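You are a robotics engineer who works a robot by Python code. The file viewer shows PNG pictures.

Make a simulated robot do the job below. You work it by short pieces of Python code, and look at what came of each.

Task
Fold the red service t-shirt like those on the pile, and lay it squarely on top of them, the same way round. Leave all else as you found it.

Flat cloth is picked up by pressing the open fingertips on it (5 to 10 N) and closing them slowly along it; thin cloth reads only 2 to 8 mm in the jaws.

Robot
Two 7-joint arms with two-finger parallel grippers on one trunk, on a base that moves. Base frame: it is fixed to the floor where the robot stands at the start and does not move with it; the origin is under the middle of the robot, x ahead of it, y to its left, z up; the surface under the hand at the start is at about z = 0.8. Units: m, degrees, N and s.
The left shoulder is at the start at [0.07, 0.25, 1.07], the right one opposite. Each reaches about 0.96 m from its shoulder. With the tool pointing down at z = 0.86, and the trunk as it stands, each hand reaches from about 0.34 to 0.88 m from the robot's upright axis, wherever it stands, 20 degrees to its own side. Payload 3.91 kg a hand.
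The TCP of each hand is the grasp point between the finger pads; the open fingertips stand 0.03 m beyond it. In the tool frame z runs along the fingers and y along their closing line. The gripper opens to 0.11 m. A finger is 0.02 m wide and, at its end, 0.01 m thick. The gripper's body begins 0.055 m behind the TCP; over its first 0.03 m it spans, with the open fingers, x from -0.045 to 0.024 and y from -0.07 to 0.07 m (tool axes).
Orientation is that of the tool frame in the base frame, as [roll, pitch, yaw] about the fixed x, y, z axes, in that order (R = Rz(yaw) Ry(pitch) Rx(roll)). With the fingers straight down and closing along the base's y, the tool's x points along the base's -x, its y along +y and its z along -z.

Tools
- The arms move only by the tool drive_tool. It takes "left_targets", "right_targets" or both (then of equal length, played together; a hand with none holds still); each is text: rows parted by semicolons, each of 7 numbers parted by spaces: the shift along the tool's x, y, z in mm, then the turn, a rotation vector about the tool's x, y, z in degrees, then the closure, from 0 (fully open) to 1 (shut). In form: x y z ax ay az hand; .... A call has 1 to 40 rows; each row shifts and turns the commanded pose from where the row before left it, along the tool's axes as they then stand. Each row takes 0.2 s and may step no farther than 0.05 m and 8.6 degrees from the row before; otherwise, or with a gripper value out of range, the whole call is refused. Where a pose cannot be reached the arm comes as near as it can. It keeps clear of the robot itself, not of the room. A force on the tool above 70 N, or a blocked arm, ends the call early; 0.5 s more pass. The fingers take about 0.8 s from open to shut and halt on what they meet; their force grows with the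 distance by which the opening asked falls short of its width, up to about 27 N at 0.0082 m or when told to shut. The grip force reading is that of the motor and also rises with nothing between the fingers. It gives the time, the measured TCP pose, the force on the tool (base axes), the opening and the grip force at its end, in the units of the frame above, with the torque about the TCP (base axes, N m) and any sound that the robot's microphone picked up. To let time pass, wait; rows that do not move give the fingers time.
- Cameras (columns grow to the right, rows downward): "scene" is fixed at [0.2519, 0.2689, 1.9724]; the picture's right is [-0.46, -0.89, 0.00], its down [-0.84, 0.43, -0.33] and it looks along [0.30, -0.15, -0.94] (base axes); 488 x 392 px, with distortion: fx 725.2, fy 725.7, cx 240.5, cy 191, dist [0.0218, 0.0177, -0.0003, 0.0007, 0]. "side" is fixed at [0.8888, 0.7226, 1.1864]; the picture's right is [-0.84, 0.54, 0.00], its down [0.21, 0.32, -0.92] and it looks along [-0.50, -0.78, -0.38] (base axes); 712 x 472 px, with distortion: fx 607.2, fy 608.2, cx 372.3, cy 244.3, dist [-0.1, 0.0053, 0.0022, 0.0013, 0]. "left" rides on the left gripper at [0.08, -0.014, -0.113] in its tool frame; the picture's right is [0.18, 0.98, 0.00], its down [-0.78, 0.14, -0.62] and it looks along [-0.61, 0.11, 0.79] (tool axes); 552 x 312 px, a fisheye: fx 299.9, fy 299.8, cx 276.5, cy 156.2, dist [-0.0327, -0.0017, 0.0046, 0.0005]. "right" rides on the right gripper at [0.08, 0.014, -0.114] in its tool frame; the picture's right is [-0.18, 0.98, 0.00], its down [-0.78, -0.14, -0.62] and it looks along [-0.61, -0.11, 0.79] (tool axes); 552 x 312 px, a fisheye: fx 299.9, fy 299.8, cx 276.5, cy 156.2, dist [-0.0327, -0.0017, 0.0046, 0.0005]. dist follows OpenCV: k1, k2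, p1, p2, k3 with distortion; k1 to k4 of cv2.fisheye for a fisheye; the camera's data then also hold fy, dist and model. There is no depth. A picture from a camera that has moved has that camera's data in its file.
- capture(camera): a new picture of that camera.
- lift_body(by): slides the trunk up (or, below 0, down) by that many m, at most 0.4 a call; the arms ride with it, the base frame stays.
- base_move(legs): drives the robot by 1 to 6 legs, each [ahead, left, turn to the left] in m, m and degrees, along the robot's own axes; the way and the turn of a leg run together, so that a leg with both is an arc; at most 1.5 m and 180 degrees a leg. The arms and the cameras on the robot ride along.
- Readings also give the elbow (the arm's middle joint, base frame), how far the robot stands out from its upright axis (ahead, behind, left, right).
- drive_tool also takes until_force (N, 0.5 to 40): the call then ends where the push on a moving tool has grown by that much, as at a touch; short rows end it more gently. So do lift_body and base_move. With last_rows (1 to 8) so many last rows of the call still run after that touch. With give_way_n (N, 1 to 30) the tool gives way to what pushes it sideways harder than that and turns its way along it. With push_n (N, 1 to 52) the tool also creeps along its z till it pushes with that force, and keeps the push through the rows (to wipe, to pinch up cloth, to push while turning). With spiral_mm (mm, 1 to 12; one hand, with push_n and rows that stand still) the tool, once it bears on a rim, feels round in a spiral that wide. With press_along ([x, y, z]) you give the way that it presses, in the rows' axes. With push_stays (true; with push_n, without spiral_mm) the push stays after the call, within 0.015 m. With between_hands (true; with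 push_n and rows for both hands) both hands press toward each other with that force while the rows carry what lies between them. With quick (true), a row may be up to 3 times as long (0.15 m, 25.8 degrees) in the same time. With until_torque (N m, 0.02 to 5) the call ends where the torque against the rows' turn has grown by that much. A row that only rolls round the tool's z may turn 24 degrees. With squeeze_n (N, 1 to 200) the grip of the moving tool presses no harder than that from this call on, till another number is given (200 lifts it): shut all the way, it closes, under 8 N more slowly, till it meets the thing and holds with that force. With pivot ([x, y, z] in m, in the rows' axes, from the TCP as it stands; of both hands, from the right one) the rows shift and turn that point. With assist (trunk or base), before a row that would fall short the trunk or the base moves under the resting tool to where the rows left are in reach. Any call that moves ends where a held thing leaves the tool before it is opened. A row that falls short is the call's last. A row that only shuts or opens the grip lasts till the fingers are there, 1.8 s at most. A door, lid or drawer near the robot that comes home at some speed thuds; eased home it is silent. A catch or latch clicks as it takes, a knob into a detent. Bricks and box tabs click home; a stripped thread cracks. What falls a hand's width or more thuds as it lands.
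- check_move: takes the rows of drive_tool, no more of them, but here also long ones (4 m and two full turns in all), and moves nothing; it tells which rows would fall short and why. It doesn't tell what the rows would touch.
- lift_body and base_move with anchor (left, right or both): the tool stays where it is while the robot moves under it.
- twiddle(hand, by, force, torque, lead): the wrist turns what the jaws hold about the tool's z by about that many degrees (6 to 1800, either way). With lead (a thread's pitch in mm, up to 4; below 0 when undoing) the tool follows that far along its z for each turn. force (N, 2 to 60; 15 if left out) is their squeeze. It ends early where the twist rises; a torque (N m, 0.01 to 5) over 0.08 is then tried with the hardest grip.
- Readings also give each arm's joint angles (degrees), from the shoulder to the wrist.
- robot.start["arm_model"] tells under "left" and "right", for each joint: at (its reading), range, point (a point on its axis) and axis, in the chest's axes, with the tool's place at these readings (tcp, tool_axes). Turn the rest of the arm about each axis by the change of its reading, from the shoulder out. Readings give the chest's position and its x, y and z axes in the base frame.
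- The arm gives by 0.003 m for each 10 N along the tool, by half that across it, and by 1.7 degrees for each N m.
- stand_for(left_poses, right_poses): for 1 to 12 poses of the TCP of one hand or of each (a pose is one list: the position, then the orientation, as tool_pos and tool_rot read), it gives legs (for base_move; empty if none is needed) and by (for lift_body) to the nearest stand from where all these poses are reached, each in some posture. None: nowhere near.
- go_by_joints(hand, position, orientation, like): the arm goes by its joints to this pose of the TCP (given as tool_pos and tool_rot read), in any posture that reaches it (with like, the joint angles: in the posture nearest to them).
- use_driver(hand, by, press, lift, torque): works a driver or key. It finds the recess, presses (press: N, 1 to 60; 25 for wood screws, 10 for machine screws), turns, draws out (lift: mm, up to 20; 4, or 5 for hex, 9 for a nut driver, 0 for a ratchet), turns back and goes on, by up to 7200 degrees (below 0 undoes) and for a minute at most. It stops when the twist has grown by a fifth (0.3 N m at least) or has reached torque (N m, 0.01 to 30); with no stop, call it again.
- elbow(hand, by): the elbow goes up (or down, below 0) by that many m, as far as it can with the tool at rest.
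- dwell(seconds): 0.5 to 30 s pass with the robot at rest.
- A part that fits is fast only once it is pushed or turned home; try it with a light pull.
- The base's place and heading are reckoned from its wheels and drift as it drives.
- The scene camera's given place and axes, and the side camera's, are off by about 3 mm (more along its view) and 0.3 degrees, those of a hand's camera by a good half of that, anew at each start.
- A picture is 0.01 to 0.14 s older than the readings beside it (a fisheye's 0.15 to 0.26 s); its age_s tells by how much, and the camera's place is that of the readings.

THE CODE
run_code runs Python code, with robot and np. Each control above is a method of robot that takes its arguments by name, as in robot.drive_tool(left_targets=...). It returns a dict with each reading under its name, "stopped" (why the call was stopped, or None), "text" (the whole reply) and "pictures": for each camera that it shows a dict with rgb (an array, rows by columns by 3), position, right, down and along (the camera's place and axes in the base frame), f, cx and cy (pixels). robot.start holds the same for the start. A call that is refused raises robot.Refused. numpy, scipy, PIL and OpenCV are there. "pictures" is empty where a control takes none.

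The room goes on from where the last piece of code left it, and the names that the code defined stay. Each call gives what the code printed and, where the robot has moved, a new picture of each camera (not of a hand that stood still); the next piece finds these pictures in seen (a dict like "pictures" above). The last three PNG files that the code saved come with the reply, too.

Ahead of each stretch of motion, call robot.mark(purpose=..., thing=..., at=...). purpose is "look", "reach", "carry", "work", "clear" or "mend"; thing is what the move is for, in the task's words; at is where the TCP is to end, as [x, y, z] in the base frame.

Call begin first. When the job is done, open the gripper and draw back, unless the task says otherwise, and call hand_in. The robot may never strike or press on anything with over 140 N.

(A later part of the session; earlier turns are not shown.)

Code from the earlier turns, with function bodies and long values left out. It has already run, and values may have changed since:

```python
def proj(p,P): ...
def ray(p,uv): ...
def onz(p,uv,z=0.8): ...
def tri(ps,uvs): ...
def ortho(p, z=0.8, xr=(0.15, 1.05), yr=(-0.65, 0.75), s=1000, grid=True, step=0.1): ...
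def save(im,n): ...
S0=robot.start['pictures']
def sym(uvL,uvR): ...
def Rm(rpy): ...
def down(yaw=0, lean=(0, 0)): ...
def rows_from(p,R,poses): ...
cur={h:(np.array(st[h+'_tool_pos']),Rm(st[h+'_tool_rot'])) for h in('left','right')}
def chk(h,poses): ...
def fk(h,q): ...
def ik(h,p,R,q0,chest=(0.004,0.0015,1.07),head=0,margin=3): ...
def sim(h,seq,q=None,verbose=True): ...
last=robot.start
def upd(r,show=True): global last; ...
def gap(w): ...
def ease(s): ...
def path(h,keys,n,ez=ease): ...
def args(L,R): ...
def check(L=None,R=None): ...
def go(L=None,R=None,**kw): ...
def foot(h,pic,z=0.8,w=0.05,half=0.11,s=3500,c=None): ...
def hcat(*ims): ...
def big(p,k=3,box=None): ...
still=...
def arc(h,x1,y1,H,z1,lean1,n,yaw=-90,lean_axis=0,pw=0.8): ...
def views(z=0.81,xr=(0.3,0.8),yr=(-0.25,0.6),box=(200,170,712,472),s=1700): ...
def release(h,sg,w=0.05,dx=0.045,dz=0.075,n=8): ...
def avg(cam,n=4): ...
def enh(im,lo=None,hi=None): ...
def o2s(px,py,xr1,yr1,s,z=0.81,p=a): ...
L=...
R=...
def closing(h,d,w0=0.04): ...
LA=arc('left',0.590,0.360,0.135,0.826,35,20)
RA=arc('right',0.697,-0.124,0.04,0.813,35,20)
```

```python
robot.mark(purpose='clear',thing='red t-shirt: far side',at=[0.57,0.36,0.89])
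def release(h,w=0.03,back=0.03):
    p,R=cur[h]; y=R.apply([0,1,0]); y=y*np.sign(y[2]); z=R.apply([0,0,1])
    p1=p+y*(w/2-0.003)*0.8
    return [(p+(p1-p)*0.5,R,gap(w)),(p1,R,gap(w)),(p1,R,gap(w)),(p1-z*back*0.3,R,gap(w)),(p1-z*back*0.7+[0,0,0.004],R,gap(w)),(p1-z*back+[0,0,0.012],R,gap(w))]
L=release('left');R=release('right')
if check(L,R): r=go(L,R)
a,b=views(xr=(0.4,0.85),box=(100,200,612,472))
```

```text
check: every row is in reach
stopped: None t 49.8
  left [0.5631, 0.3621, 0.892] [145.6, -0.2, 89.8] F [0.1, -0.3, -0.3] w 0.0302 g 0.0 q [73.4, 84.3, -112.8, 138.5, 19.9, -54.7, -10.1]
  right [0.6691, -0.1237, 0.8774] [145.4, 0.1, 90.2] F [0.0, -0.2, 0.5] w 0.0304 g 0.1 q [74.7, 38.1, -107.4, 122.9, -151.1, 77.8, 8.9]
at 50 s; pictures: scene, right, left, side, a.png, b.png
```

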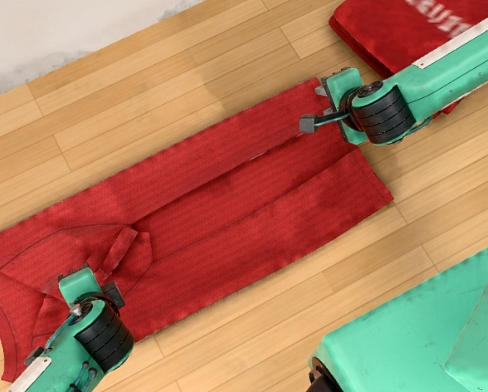

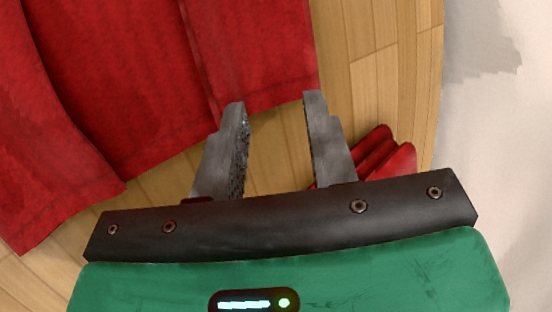

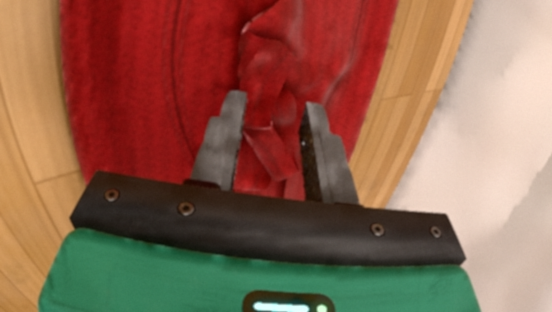

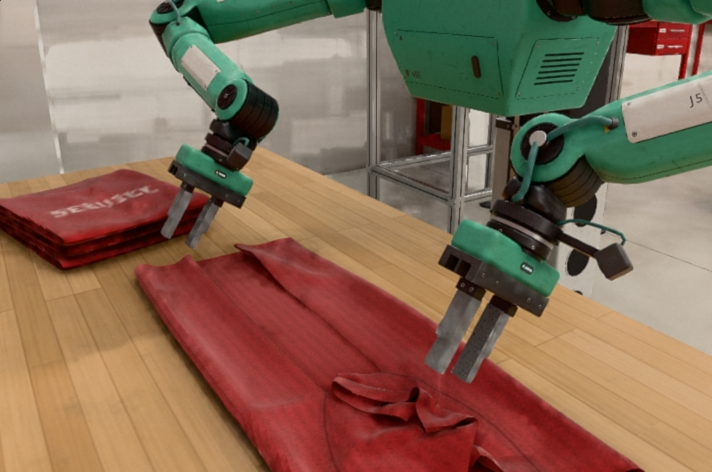

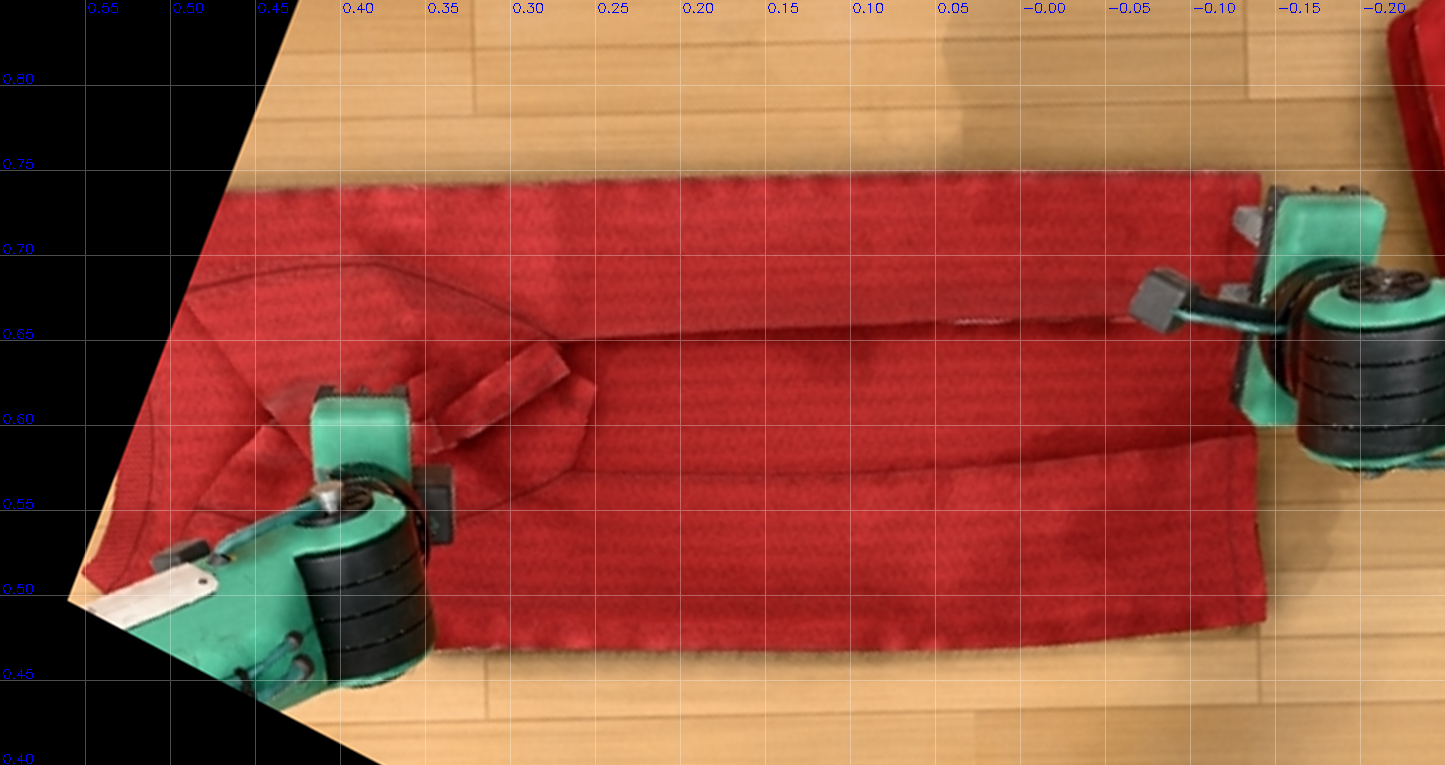

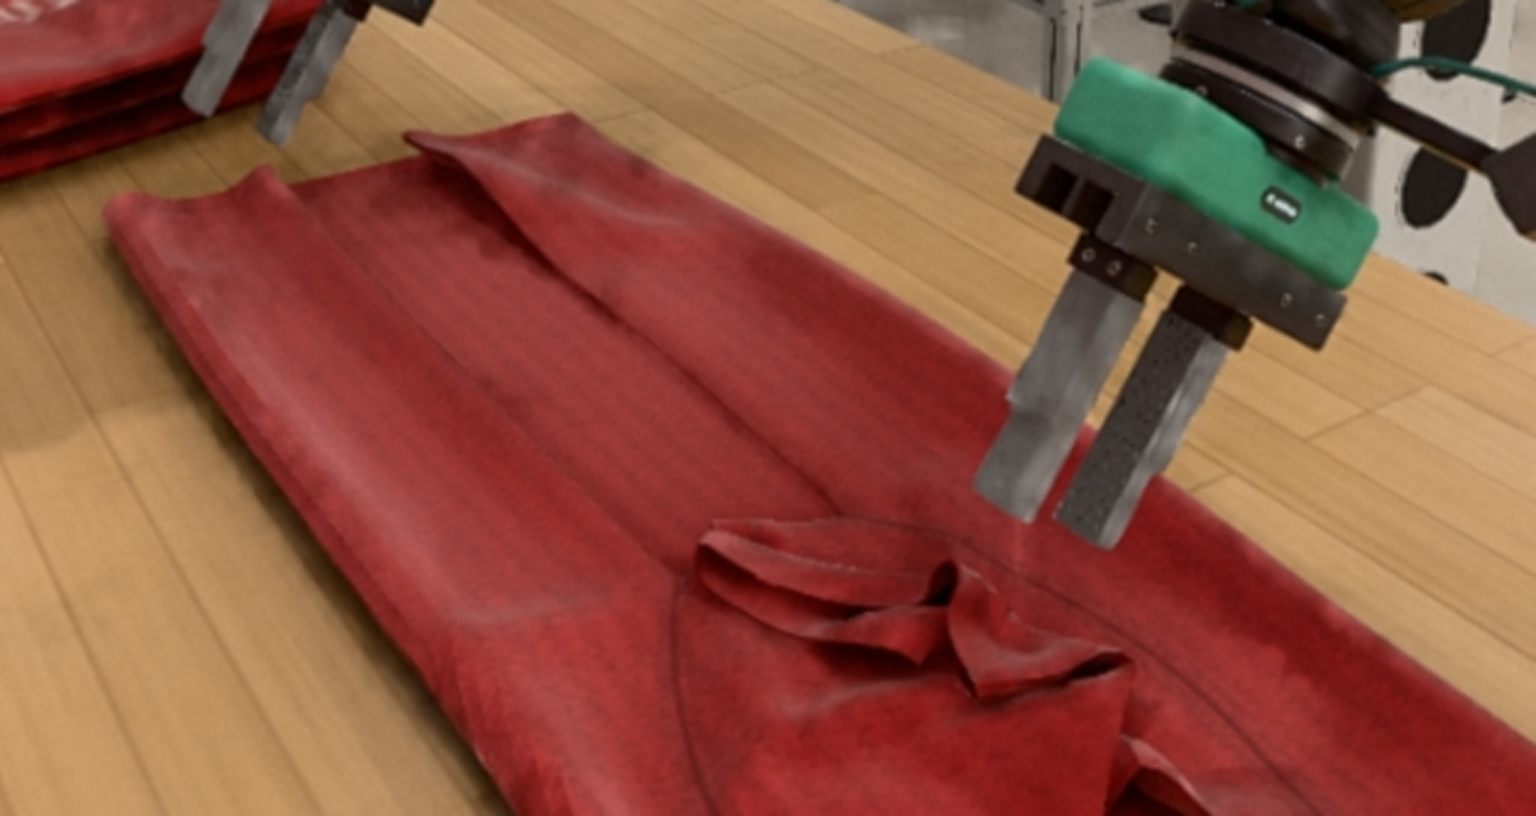

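```python
print('table far right corner',onz(S0['right'],[(75/3,710/3)],0.8), 'right end',onz(S0['right'],[(2/3,612/3)],0.8))
print('table near right corner',onz(S0['side'],[(255,145)],0.8),onz(S0['side'],[(0,183),(130,162)],0.8))
qL=np.array(last['left_joint angles']);qR=np.array(last['right_joint angles'])
cA=(0.16,0.0,1.23);cB=(0.16,0.27,1.23);cC=(0.16,-0.38,1.23)
print('L');sim('left',[([0.6,0.33,0.85],down(0),cA),([0.55,0.1,0.9],down(0),cA),([0.528,-0.11,0.835],down(0),cA),([0.528,0.06,1.03],down(0,(0,-10)),cA),([0.52,0.49,0.85],down(0,(0,-30)),cB),([0.51,0.49,0.84],down(0),cB),([0.51,0.3,1.22],down(0),cB),([0.62,-0.32,1.22],down(15),cC),([0.69,-0.58,0.88],down(15,(-8,29)),cC)],qL)
print('R');sim('right',[([0.69,-0.11,0.88],down(-45),cA),([0.708,-0.11,0.835],down(0),cA),([0.708,0.06,1.03],down(0,(0,-10)),cA),([0.70,0.49,0.85],down(0,(0,-30)),cB),([0.70,0.49,0.84],down(0),cB),([0.70,0.3,1.22],down(0),cB),([0.8,-0.27,1.22],down(15),cC),([0.88,-0.53,0.88],down(15,(-8,29)),cC)],qR)
```

```text
table far right corner [[ 1.00491144 -0.88169375  0.8       ]] right end [[ 0.87293921 -0.86300672  0.8       ]]
table near right corner [[ 0.27228733 -0.82739545  0.8       ]] [[ 0.91025335 -0.83767882  0.8       ]
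 [ 0.60699128 -0.84241465  0.8       ]]
L
   [0.6  0.33 0.85] [  72   66 -101  119   70  -70   57] 0.0 0.0
   [0.55 0.1  0.9 ] [ 74  36 -98 126  69 -84  92] 0.0 0.0
   [ 0.53 -0.11  0.84] [  66    3 -100  103   64  -85  103] 0.0 0.0
   [0.53 0.06 1.03] [ 78  34 -81 134  83 -88  98] 0.0 0.0
   [0.52 0.49 0.85] [ 56  70 -93 129  76 -45  54] 0.0 0.0
   [0.51 0.49 0.84] [ 61  57 -97 132  57 -78  80] 0.0 0.0
   [0.51 0.3  1.22] [ 105   22  -73  123  114 -101  105] 0.0 0.0
   [ 0.62 -0.32  1.22] [ 103   28  -77  111  108 -103  101] 0.0 0.0
   [ 0.69 -0.58  0.88] [  70  -20  -90   52   70 -106   87] 21.0 7.5
R
   [ 0.69 -0.11  0.88] [  76   33  -97  103 -105   79  -62] 0.0 0.0
   [ 0.71 -0.11  0.84] [  76   30 -102   97 -105   73 -110] 0.0 0.0
   [0.71 0.06 1.03] [  92    5  -94   86  -89   96 -100] 0.0 0.0
   [0.7  0.49 0.85] [  66  -20  -90   53 -121  101 -107] 31.1 11.3
   [0.7  0.49 0.84] [  63  -16  -83   56 -120   87 -109] 0.0 0.0
   [0.7  0.3  1.22] [  94   10  -69   89  -86  112 -100] 0.0 0.0
   [ 0.8  -0.27  1.22] [  99   -6  -74   55  -92  108 -133] 0.0 0.0
   [ 0.88 -0.53  0.88] [  63   23  -63   56  -90   82 -169] 2.3 1.6
at 50 s; pictures: none, as the robot has not moved
```

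```python
def test(h,p,R,ch,head,q0):
    q,e,er=ik(h,p,R,np.array(q0,float),ch,head); return (np.round(q).astype(int).tolist(),round(float(e)),round(float(er)))
for yb,hd,xb in[(0.27,0,.16),(0.31,0,.16),(0.25,12,.16),(0.27,20,.16)]:
    print('half',yb,hd,test('right',[0.70,0.49,0.85],down(-180,(0,-25)),(xb,yb,1.23),hd,[66,-10,-90,53,-121,101,70]),test('left',[0.53,0.49,0.85],down(0,(0,-25)),(xb,yb,1.23),hd,[56,70,-93,129,76,-45,54]))
for yb,hd,xb in[(-0.38,0,.16),(-0.43,0,.16),(-0.38,-12,.16),(-0.38,-20,.16),(-0.42,-12,.18)]:
    print('lay',yb,hd,test('right',[0.88,-0.53,0.88],down(-165,(-8,29)),(xb,yb,1.23),hd,[63,23,-63,56,-90,82,0]),test('left',[0.69,-0.58,0.88],down(15,(-8,29)),(xb,yb,1.23),hd,[70,-10,-90,52,70,-106,87]))
```

```text
half 0.27 0 ([67, -20, -90, 53, -120, 99, 73], 24, 9) ([58, 68, -93, 128, 73, -51, 59], 0, 0)
half 0.31 0 ([66, -20, -90, 51, -120, 104, 71], 7, 3) ([57, 62, -92, 129, 68, -53, 67], 0, 0)
half 0.25 12 ([67, -17, -87, 45, -118, 105, 75], 0, 0) ([62, 55, -93, 120, 79, -56, 51], 0, 0)
half 0.27 20 ([66, -1, -85, 63, -116, 109, 84], 0, 0) ([64, 42, -94, 115, 80, -60, 50], 0, 0)
lay -0.38 0 ([63, 23, -63, 54, -89, 83, 9], 0, 0) ([70, -20, -90, 52, 70, -106, 87], 21, 7)
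lay -0.43 0 ([63, 18, -64, 53, -91, 81, 12], 0, 0) ([70, -20, -92, 49, 71, -111, 85], 0, 0)
lay -0.38 -12 ([69, -1, -65, 28, -91, 85, -4], 0, 0) ([70, -11, -90, 53, 74, -112, 92], 0, 0)
lay -0.38 -20 ([74, -18, -67, 6, -90, 82, -15], 9, 3) ([71, 1, -89, 64, 77, -112, 100], 0, 0)
lay -0.42 -12 ([67, 1, -67, 39, -92, 83, 4], 0, 0) ([71, -3, -91, 67, 77, -112, 99], 0, 0)
at 50 s; pictures: none, as the robot has not moved
```

```python
robot.mark(purpose='mend',thing='red t-shirt: smooth the turned-back far cuff',at=[0.50,0.335,0.875])
L=path('left',[(0.25,[0.645,0.345,0.892],down(-38,(14,0)),gap(0.06)),(0.42,[0.678,0.338,0.868],down(-3),gap(0.06)),(0.51,[0.675,0.337,0.8445],down(0),gap(0.06)),(0.6,[0.645,0.337,0.8435],down(0),gap(0.06)),(0.92,[0.525,0.337,0.8445],down(0),gap(0.06)),(1,[0.505,0.33,0.875],down(0),gap(0.06))],32,ez=lambda s:s)
R=path('right',[(0.6,[0.705,-0.113,0.872],down(-179.9),gap(0.04)),(1,[0.705,-0.113,0.872],down(-179.9),gap(0.04))],32,ez=lambda s:s)
print(max(np.degrees((L[i][1].inv()*L[i+1][1]).magnitude()) for i in range(len(L)-1)))
if check(L,R): r=go(L,R)
a,b=views(xr=(0.4,0.85),box=(100,200,612,472))
```

```text
6.980849172671411
check: every row is in reach
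stopped: None t 56.5
  left [0.5049, 0.3295, 0.8754] [-179.8, -0.2, -179.9] F [-0.1, -0.2, -0.1] w 0.0602 g 0.1 q [71.7, 76.1, -103.4, 135.1, 63.9, -71.7, 63.6]
  right [0.7043, -0.1131, 0.872] [-179.8, -0.4, -0.1] F [0.2, 0.0, 0.4] w 0.0394 g 0.0 q [62.8, 32.8, -80.0, 101.5, -113.6, 88.9, 67.2]
at 57 s; pictures: scene, right, left, side, a.png, b.png
```

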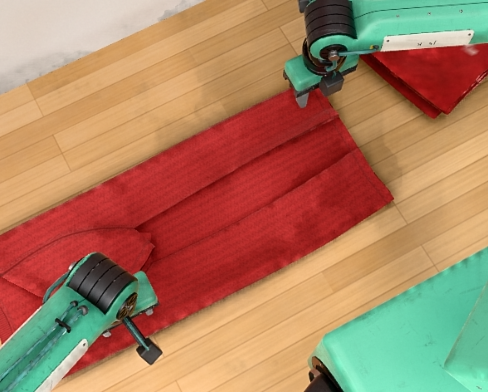

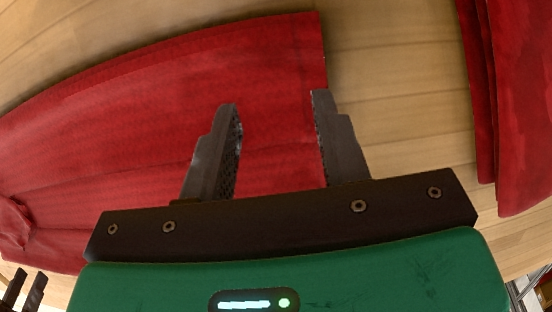

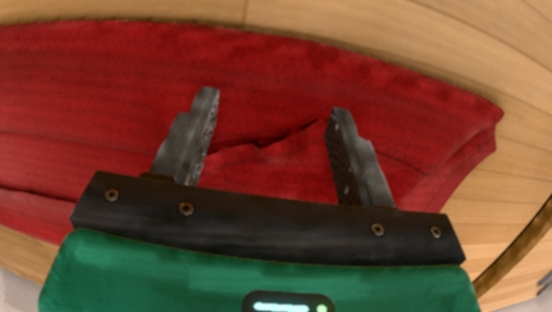

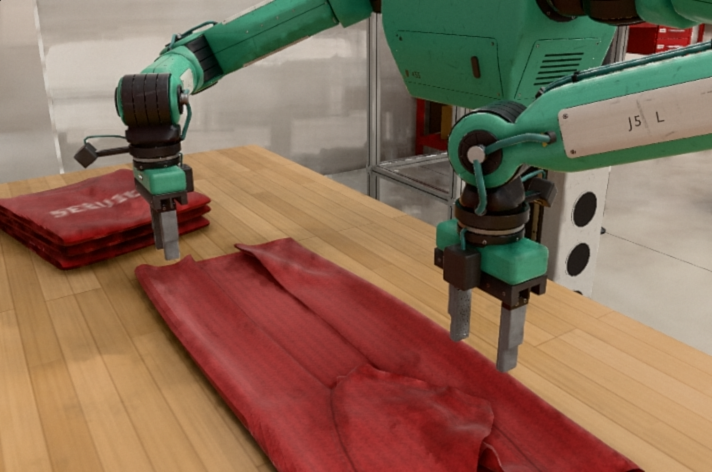

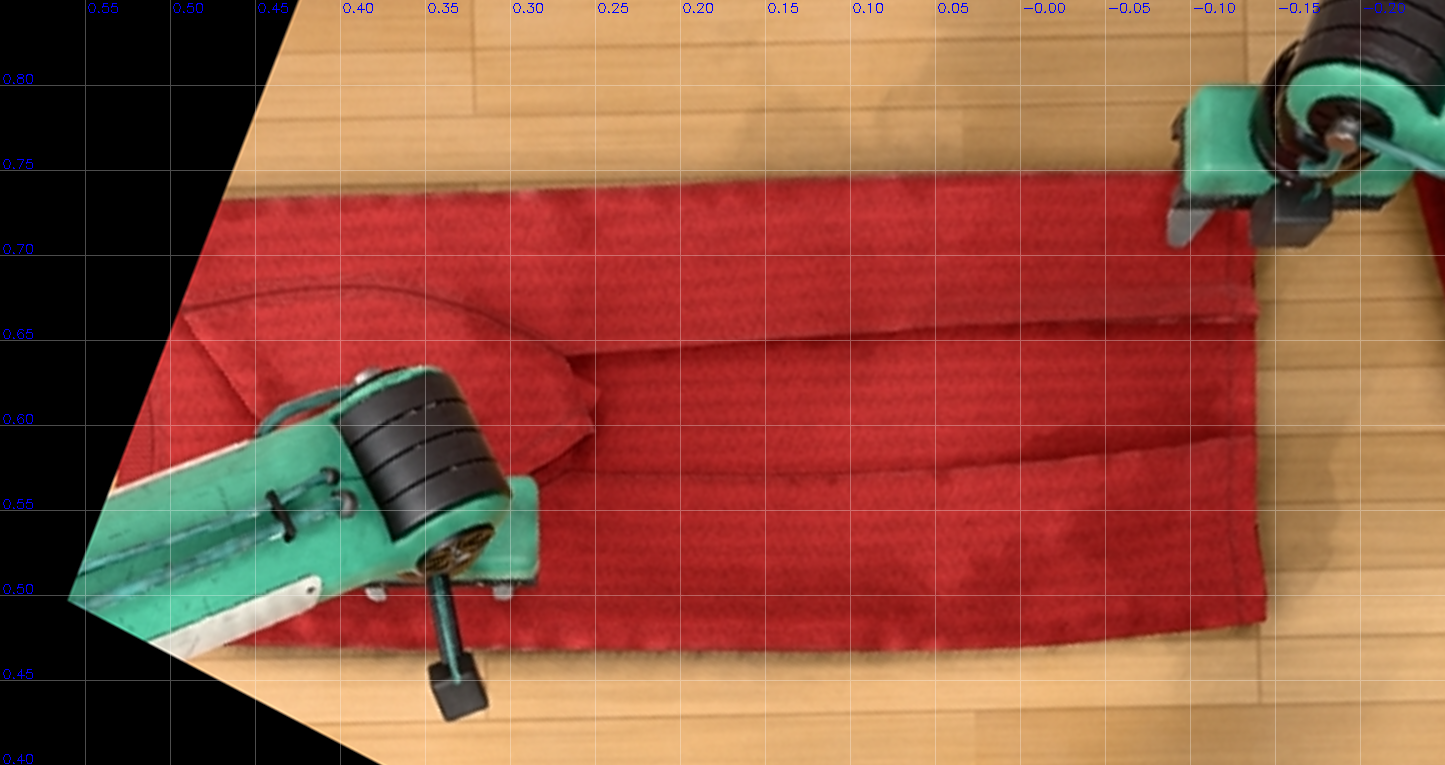

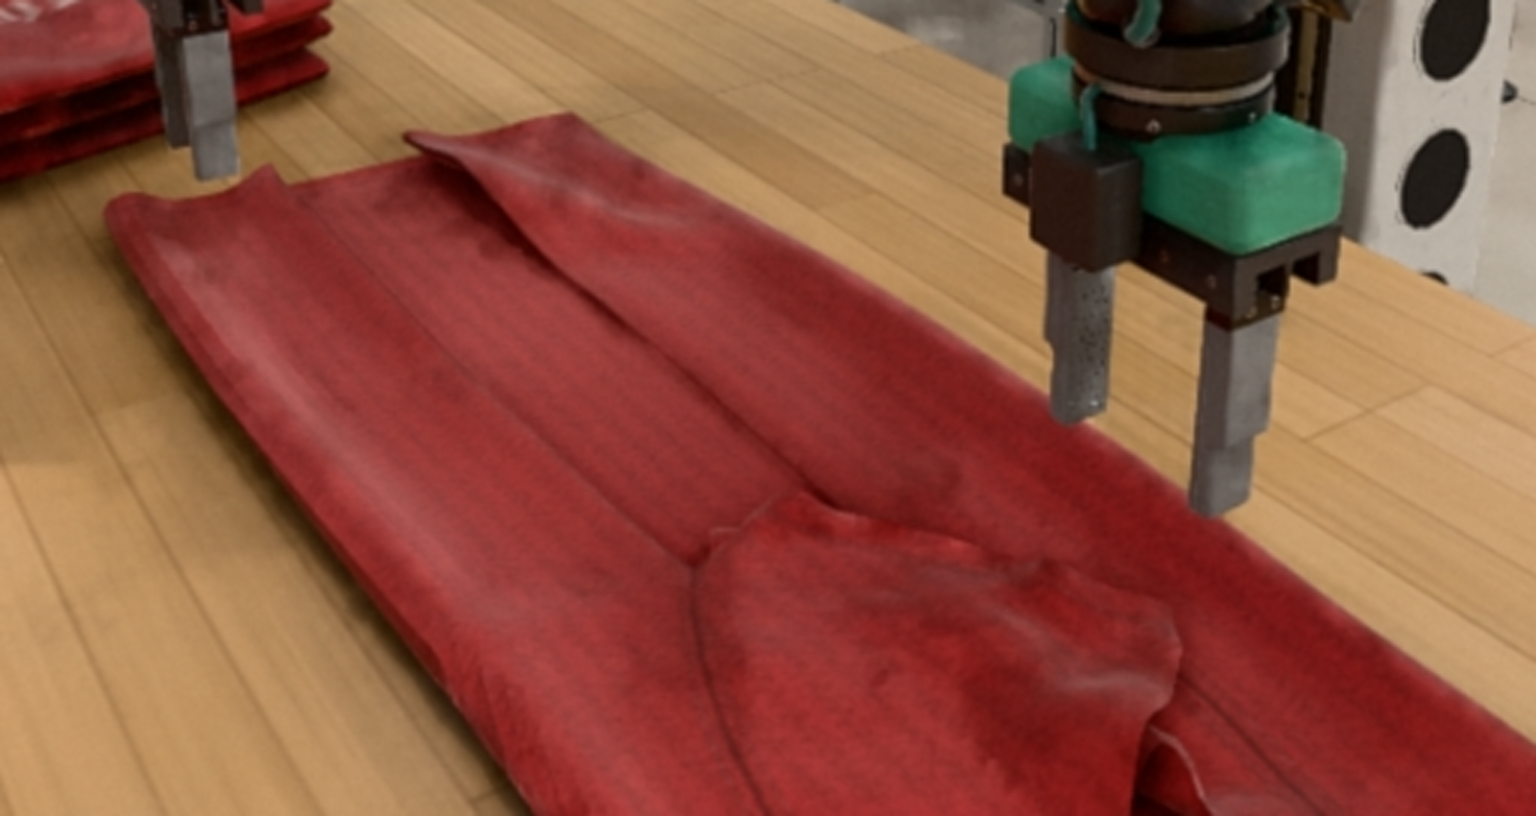

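```python
robot.mark(purpose='reach',thing='red t-shirt: both hem corners',at=[0.535,-0.12,0.835])
L=path('left',[(0.5,[0.52,0.10,0.882],down(0),gap(0.045)),(1,[0.535,-0.118,0.862],down(0),gap(0.045))],14)
R=path('right',[(1,[0.706,-0.113,0.862],down(-179.9),gap(0.045))],14)
if check(L,R): r=go(L,R)
save(hcat(foot('left',robot.capture(camera='left')['pictures']['left'],z=0.805,w=0.045),foot('right',robot.capture(camera='right')['pictures']['right'],z=0.805,w=0.045)),'c.png')
a,b=views(xr=(0.4,0.85),box=(100,200,612,472))
```

```text
check: every row is in reach
stopped: None t 60.6
  left [0.5349, -0.1187, 0.8603] [-180.0, 0.1, 179.7] F [0.1, 0.0, 0.0] w 0.0442 g 0.0 q [68.4, 2.0, -98.1, 103.3, 66.6, -86.8, 103.0]
  right [0.7063, -0.1135, 0.862] [-179.9, 0.3, -0.1] F [0.3, 0.0, 0.3] w 0.0454 g 0.0 q [62.3, 32.2, -80.3, 100.2, -113.7, 88.6, 66.7]
at 61 s; pictures: scene, right, left, side, c.png, a.png, b.png
```

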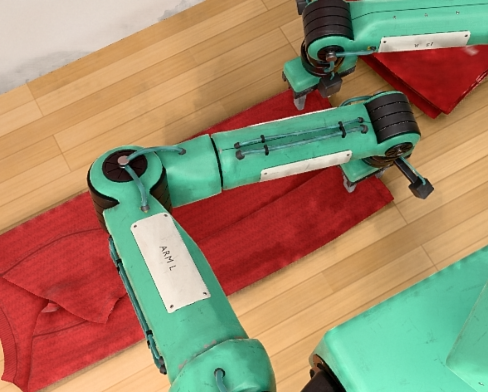

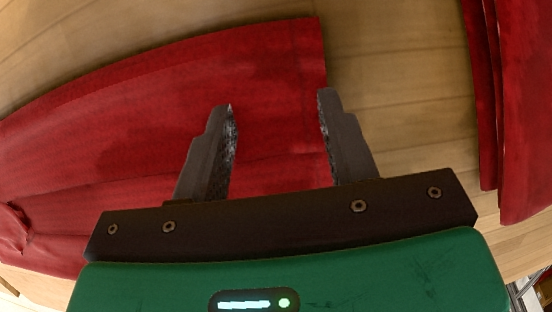

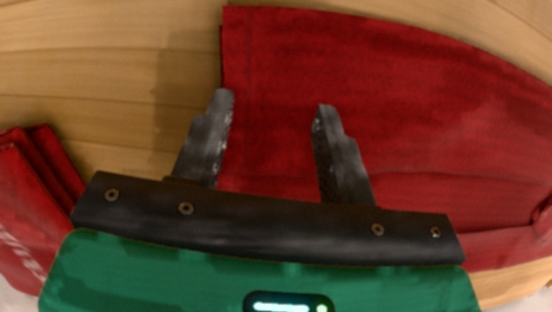

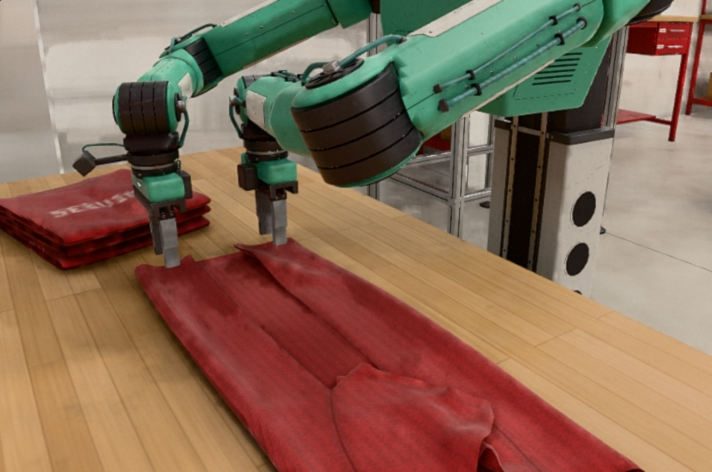

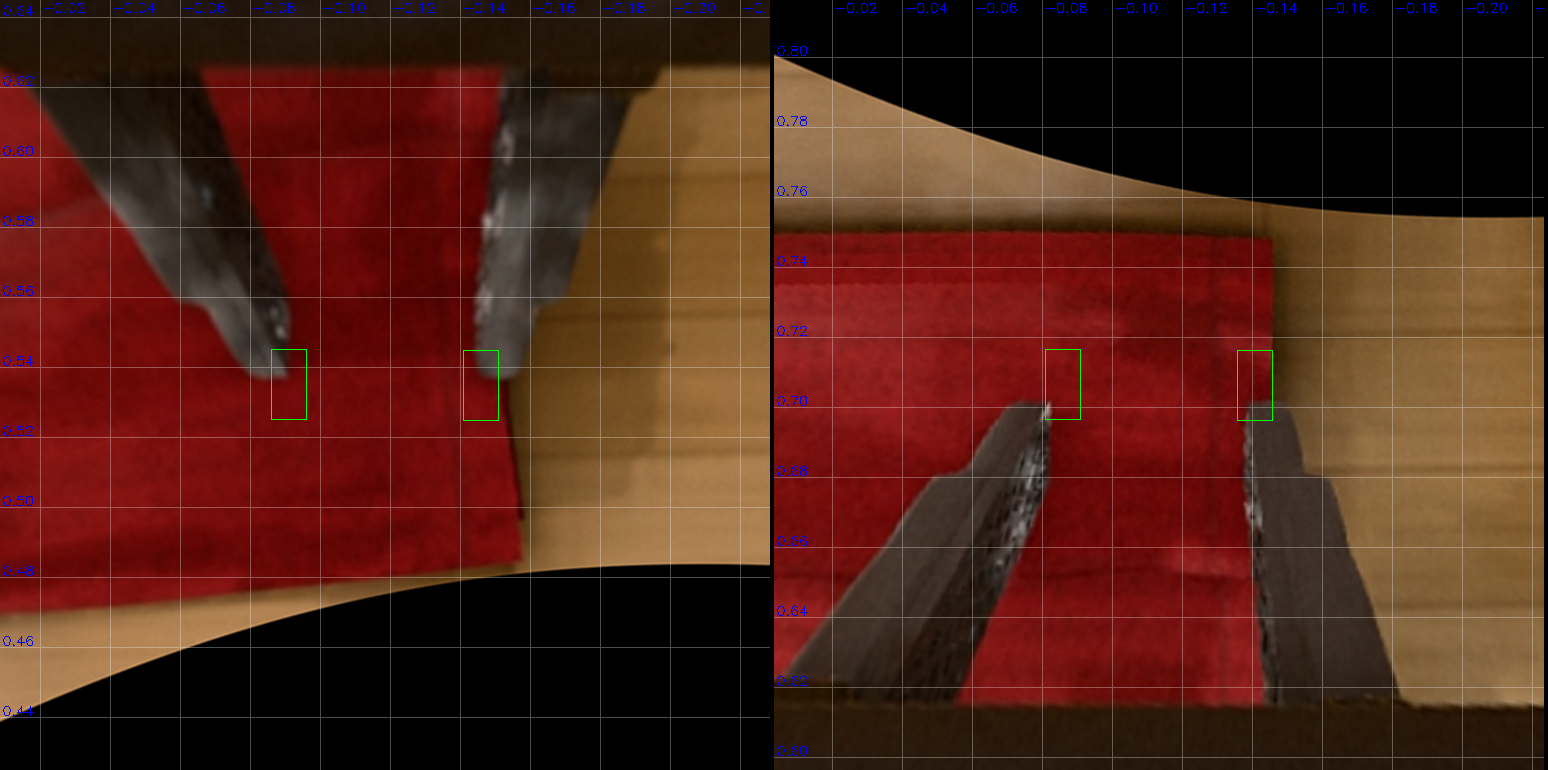

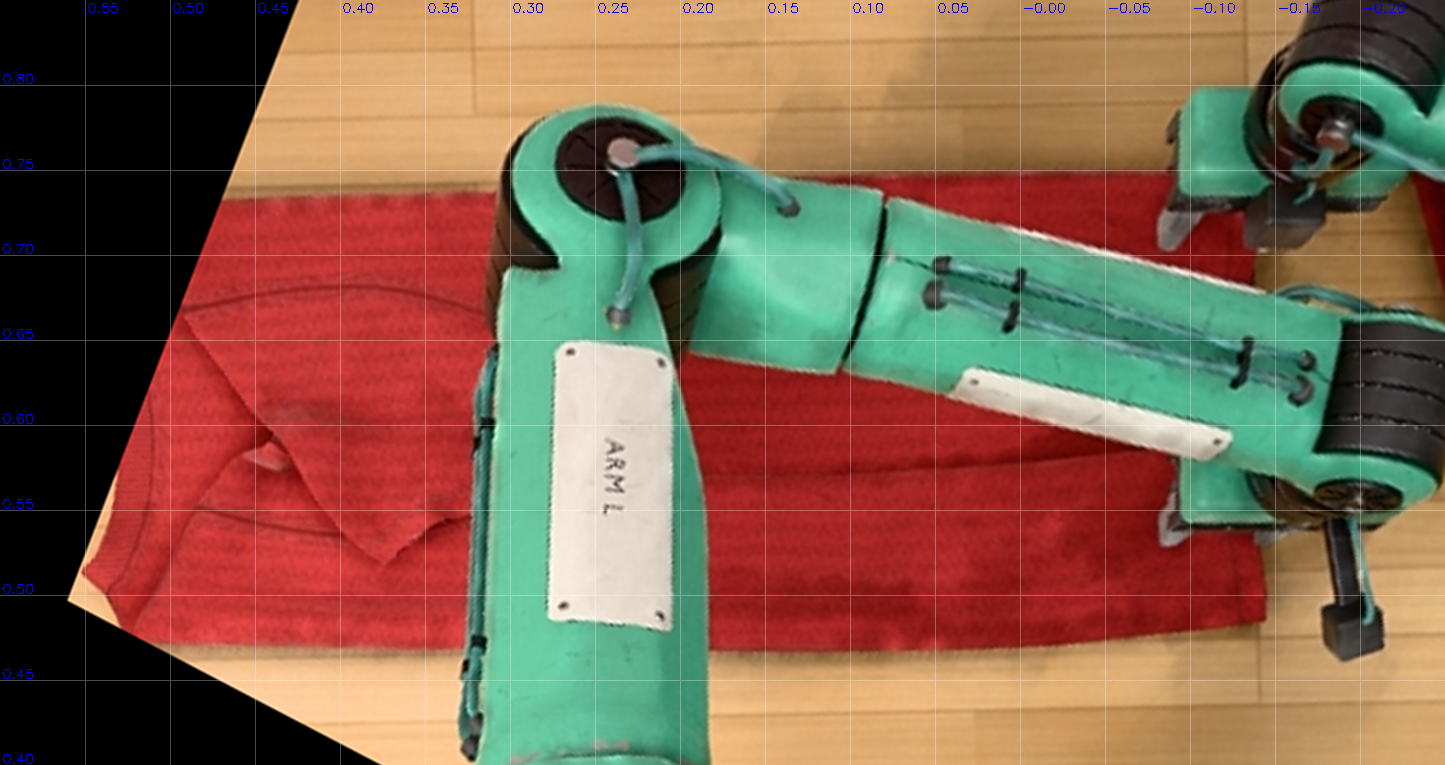

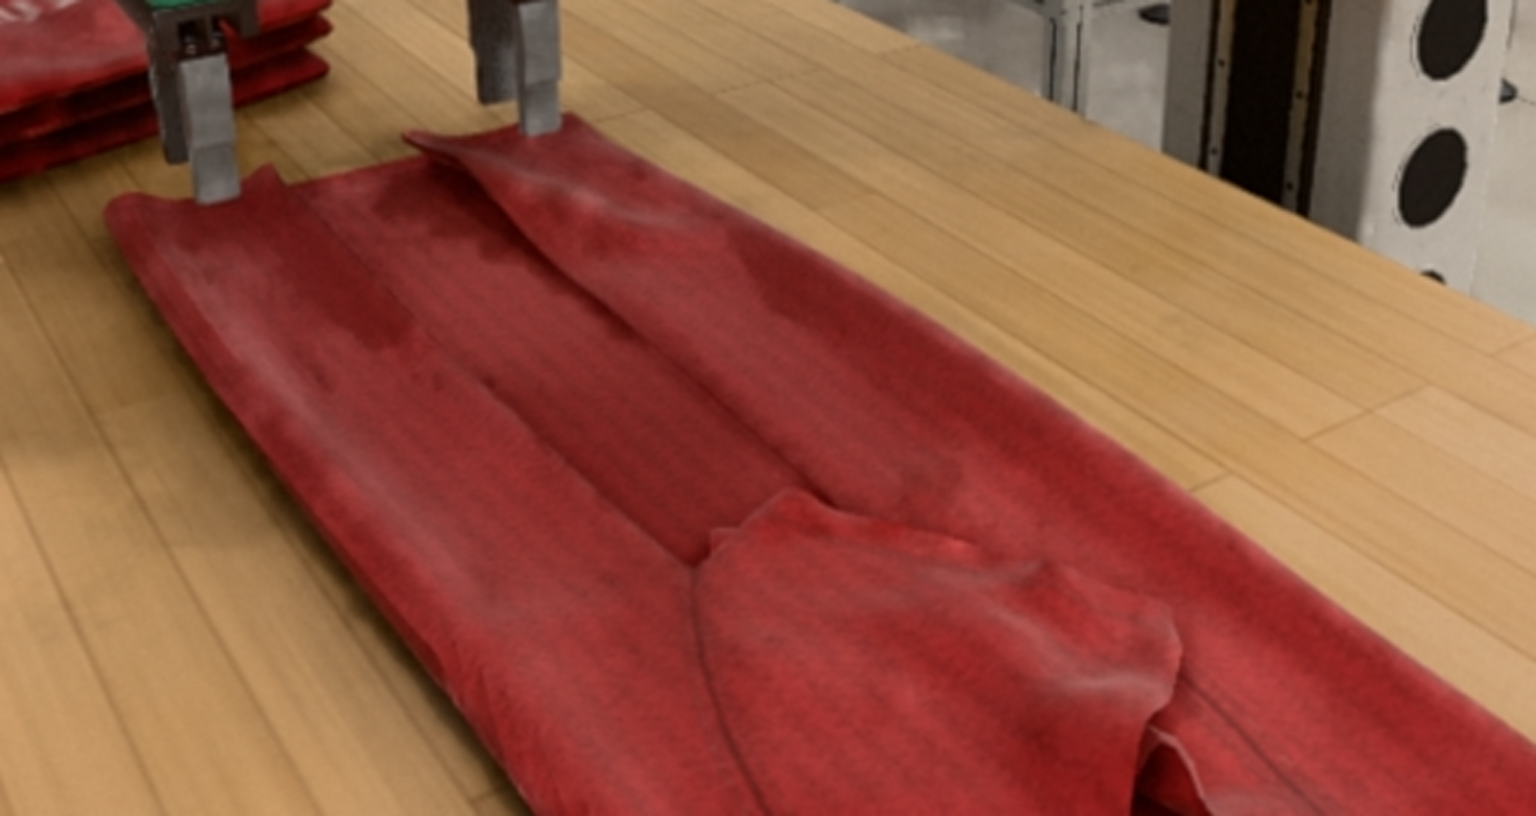

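```python
L=path('left',[(1,[0.535,-0.117,0.838],down(0),gap(0.045))],3)
R=path('right',[(1,[0.705,-0.110,0.838],down(-179.9),gap(0.045))],3)
r=go(L,R)
r=go(still('left',6),still('right',6),push_n=7)
if min(r['left_contact_force'][2],r['right_contact_force'][2])>4.5:
    r=go(closing('left',[0,1,0],0.045),closing('right',[0,1,0],0.045),push_n=7)
def hands(k=3,box=(130,0,420,230),n='c.png'):
    save(hcat(big(robot.capture(camera='left')['pictures']['left'],k,box),big(robot.capture(camera='right')['pictures']['right'],k,box)),n)
hands()
save(big(robot.capture(camera='side')['pictures']['side'],6,(110,190,350,320)),'b.png')
```

```text
stopped: None t 61.6
  left [0.5351, -0.1169, 0.8389] [-180.0, 0.1, -179.8] F [0.2, 0.0, 0.5] w 0.0442 g 0.6 q [66.7, 2.2, -99.5, 101.9, 64.7, -85.3, 102.6]
  right [0.7052, -0.1098, 0.8383] [-180.0, 0.0, 0.5] F [0.0, -0.2, 0.5] w 0.0454 g 0.1 q [60.7, 31.4, -81.5, 98.7, -115.9, 86.6, 66.0]
stopped: None t 63.3
  left [0.5354, -0.1166, 0.8364] [-179.7, 0.2, -179.8] F [0.4, -0.2, 6.8] w 0.0442 g 0.1 q [66.4, 2.4, -99.6, 101.7, 64.3, -84.9, 102.3]
  right [0.705, -0.1099, 0.8331] [179.9, -0.1, 0.4] F [-0.6, 0.1, 7.1] w 0.0442 g 0.1 q [60.4, 31.2, -81.7, 98.1, -116.2, 86.2, 65.8]
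stopped: None t 65.5
  left [0.5345, -0.0975, 0.8365] [-179.9, 0.3, -179.9] F [-0.5, -2.2, 6.7] w 0.0082 g 10.6 q [66.5, 5.0, -99.8, 104.4, 63.9, -85.0, 102.4]
  right [0.7054, -0.0907, 0.8328] [179.7, -0.2, 0.1] F [0.2, -2.1, 6.7] w 0.0078 g 26.0 q [60.5, 28.6, -81.9, 96.9, -116.8, 86.9, 67.5]
at 66 s; pictures: scene, right, left, side, c.png, b.png
```

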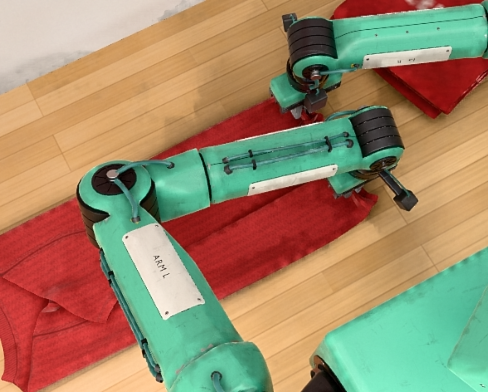

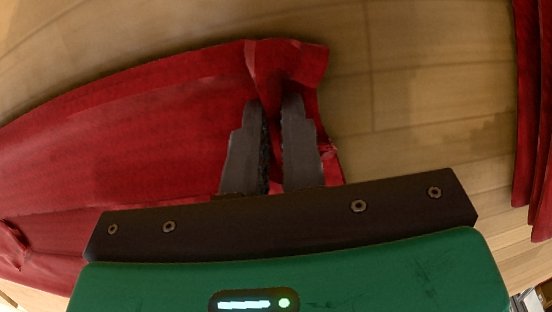

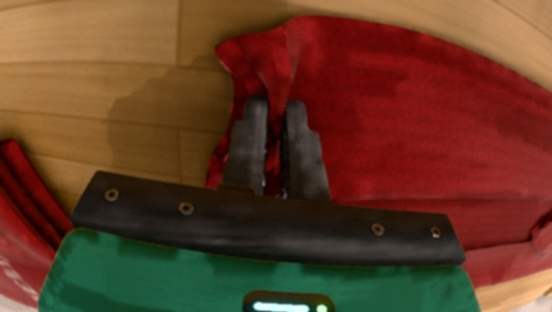

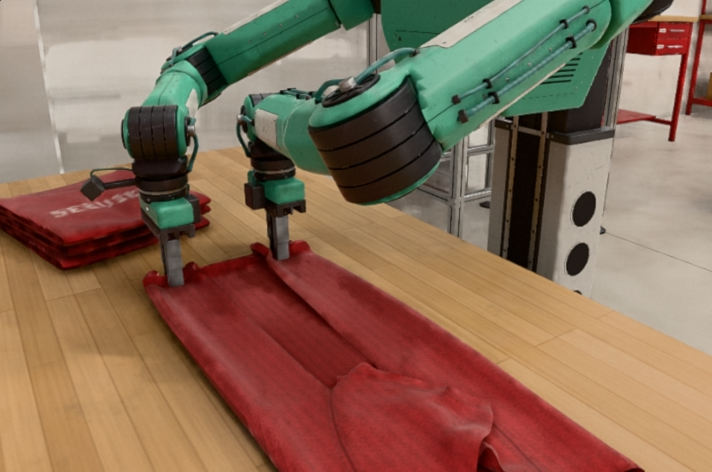

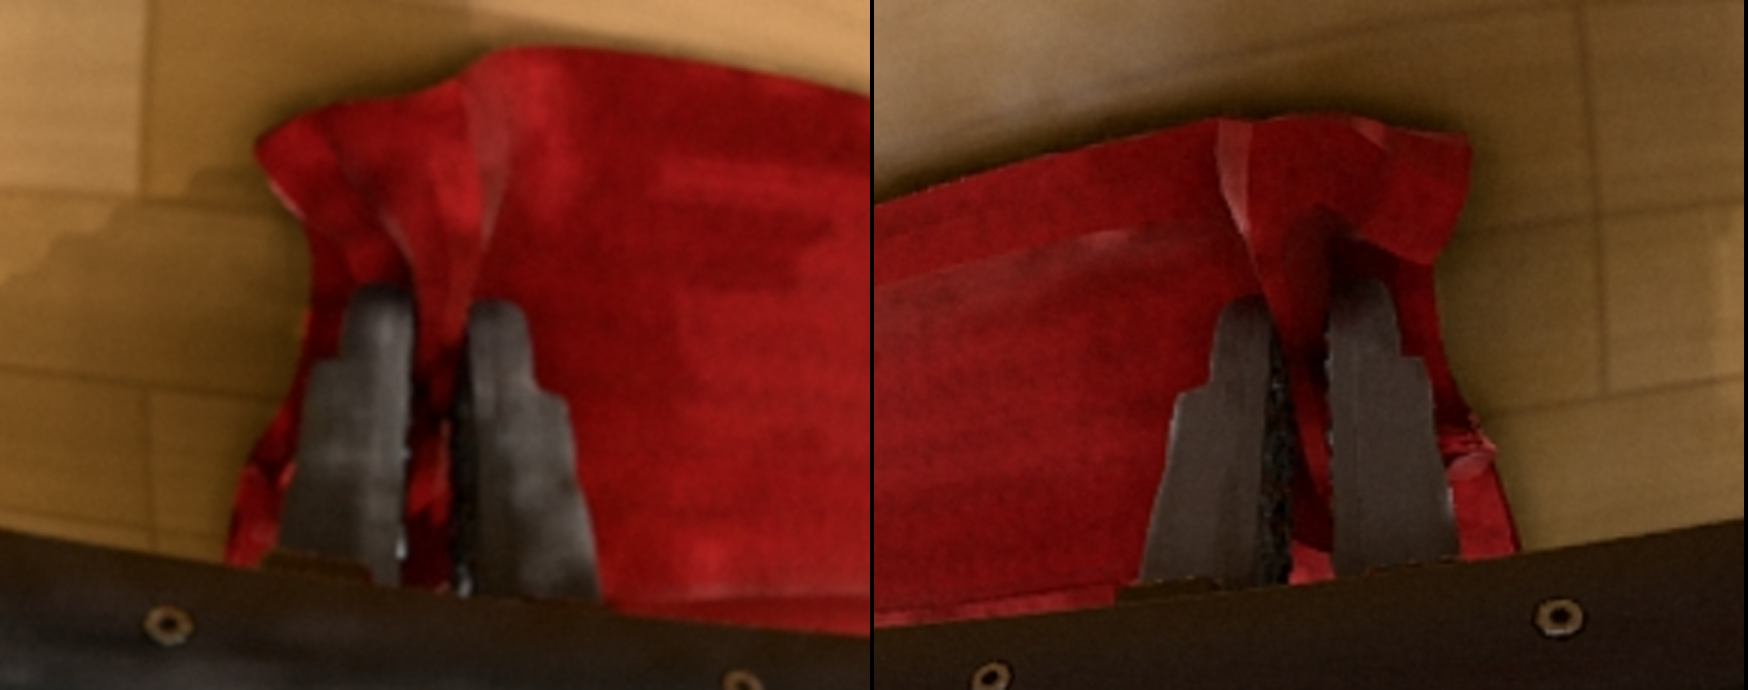

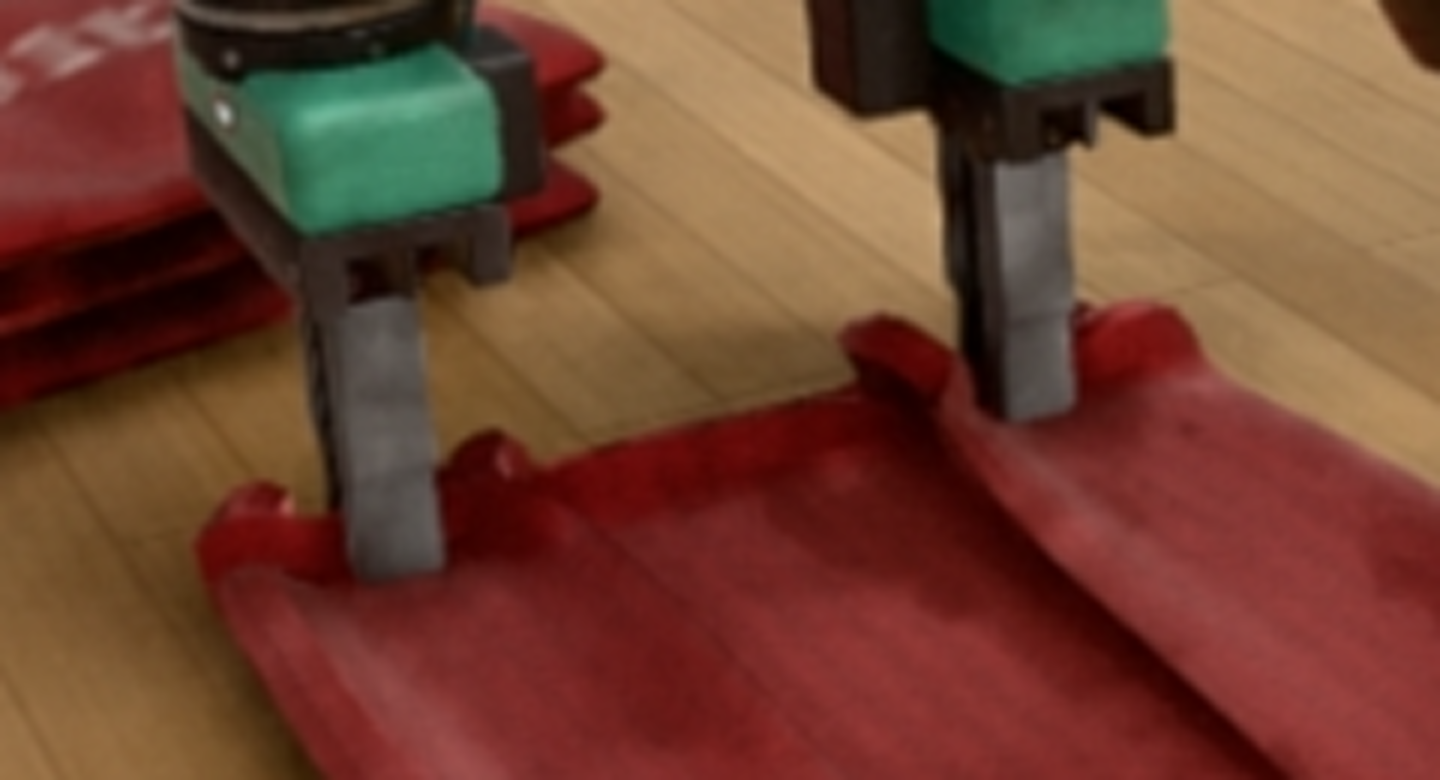

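```python
robot.mark(purpose='work',thing='red t-shirt: fold the hem half over onto the collar half',at=[0.53,0.467,0.85])
pl,pr=cur['left'][0],cur['right'][0]
L=path('left',[(0.35,[0.535,pl[1]+0.022,0.895],down(0,(0,-2)),1),(0.7,[0.535,pl[1]+0.065,0.965],down(-2,(0,-5)),1),(1,[0.535,0.018,1.015],down(-5,(0,-8)),1)],12)
R=path('right',[(0.35,[0.705,pr[1]+0.022,0.892],down(-179.9,(0,-2)),1),(0.7,[0.705,pr[1]+0.060,0.962],down(-182,(0,-5)),1),(1,[0.705,0.008,1.012],down(-185,(0,-8)),1)],12)
if check(L,R):
    r=go(L,R)
    save(big(robot.capture(camera='side')['pictures']['side'],3,(100,100,612,472)),'c.png')
    if r['stopped'] is None and min(r['left_gripper_width'],r['right_gripper_width'])>0.004:
        r=upd(robot.base_move(legs=[[0.031,0.25,10]])); print(r['robot x, y, heading'])
a,b=views(xr=(0.4,0.85),box=(100,100,712,472))
```

```text
check: every row is in reach
stopped: None t 69.1
  left [0.5358, 0.0181, 1.0126] [-172.3, 0.7, 175.3] F [0.2, 0.0, -0.5] w 0.008 g 10.6 q [78.2, 25.6, -83.6, 128.8, 80.6, -90.1, 97.0]
  right [0.7048, 0.0077, 1.0094] [172.1, -0.4, -4.5] F [-0.2, 0.1, 0.1] w 0.0076 g 26.2 q [83.6, 14.3, -86.5, 94.6, -97.4, 100.2, 84.7]
stopped: None t 71.5
  left [0.5355, 0.3404, 1.0119] [-172.1, 0.5, -174.9] F [0.0, 0.1, -0.4] w 0.008 g 11.0 q [78.1, 25.7, -83.6, 128.8, 80.7, -90.0, 96.7]
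  right [0.7028, 0.3594, 1.0099] [171.9, -0.4, 5.3] F [-0.1, 0.1, 0.1] w 0.0074 g 25.6 q [83.6, 14.2, -86.5, 94.6, -97.4, 100.2, 84.9]
[0.167, 0.258, 10.3]
at 72 s; pictures: scene, right, left, side, c.png, a.png, b.png
```

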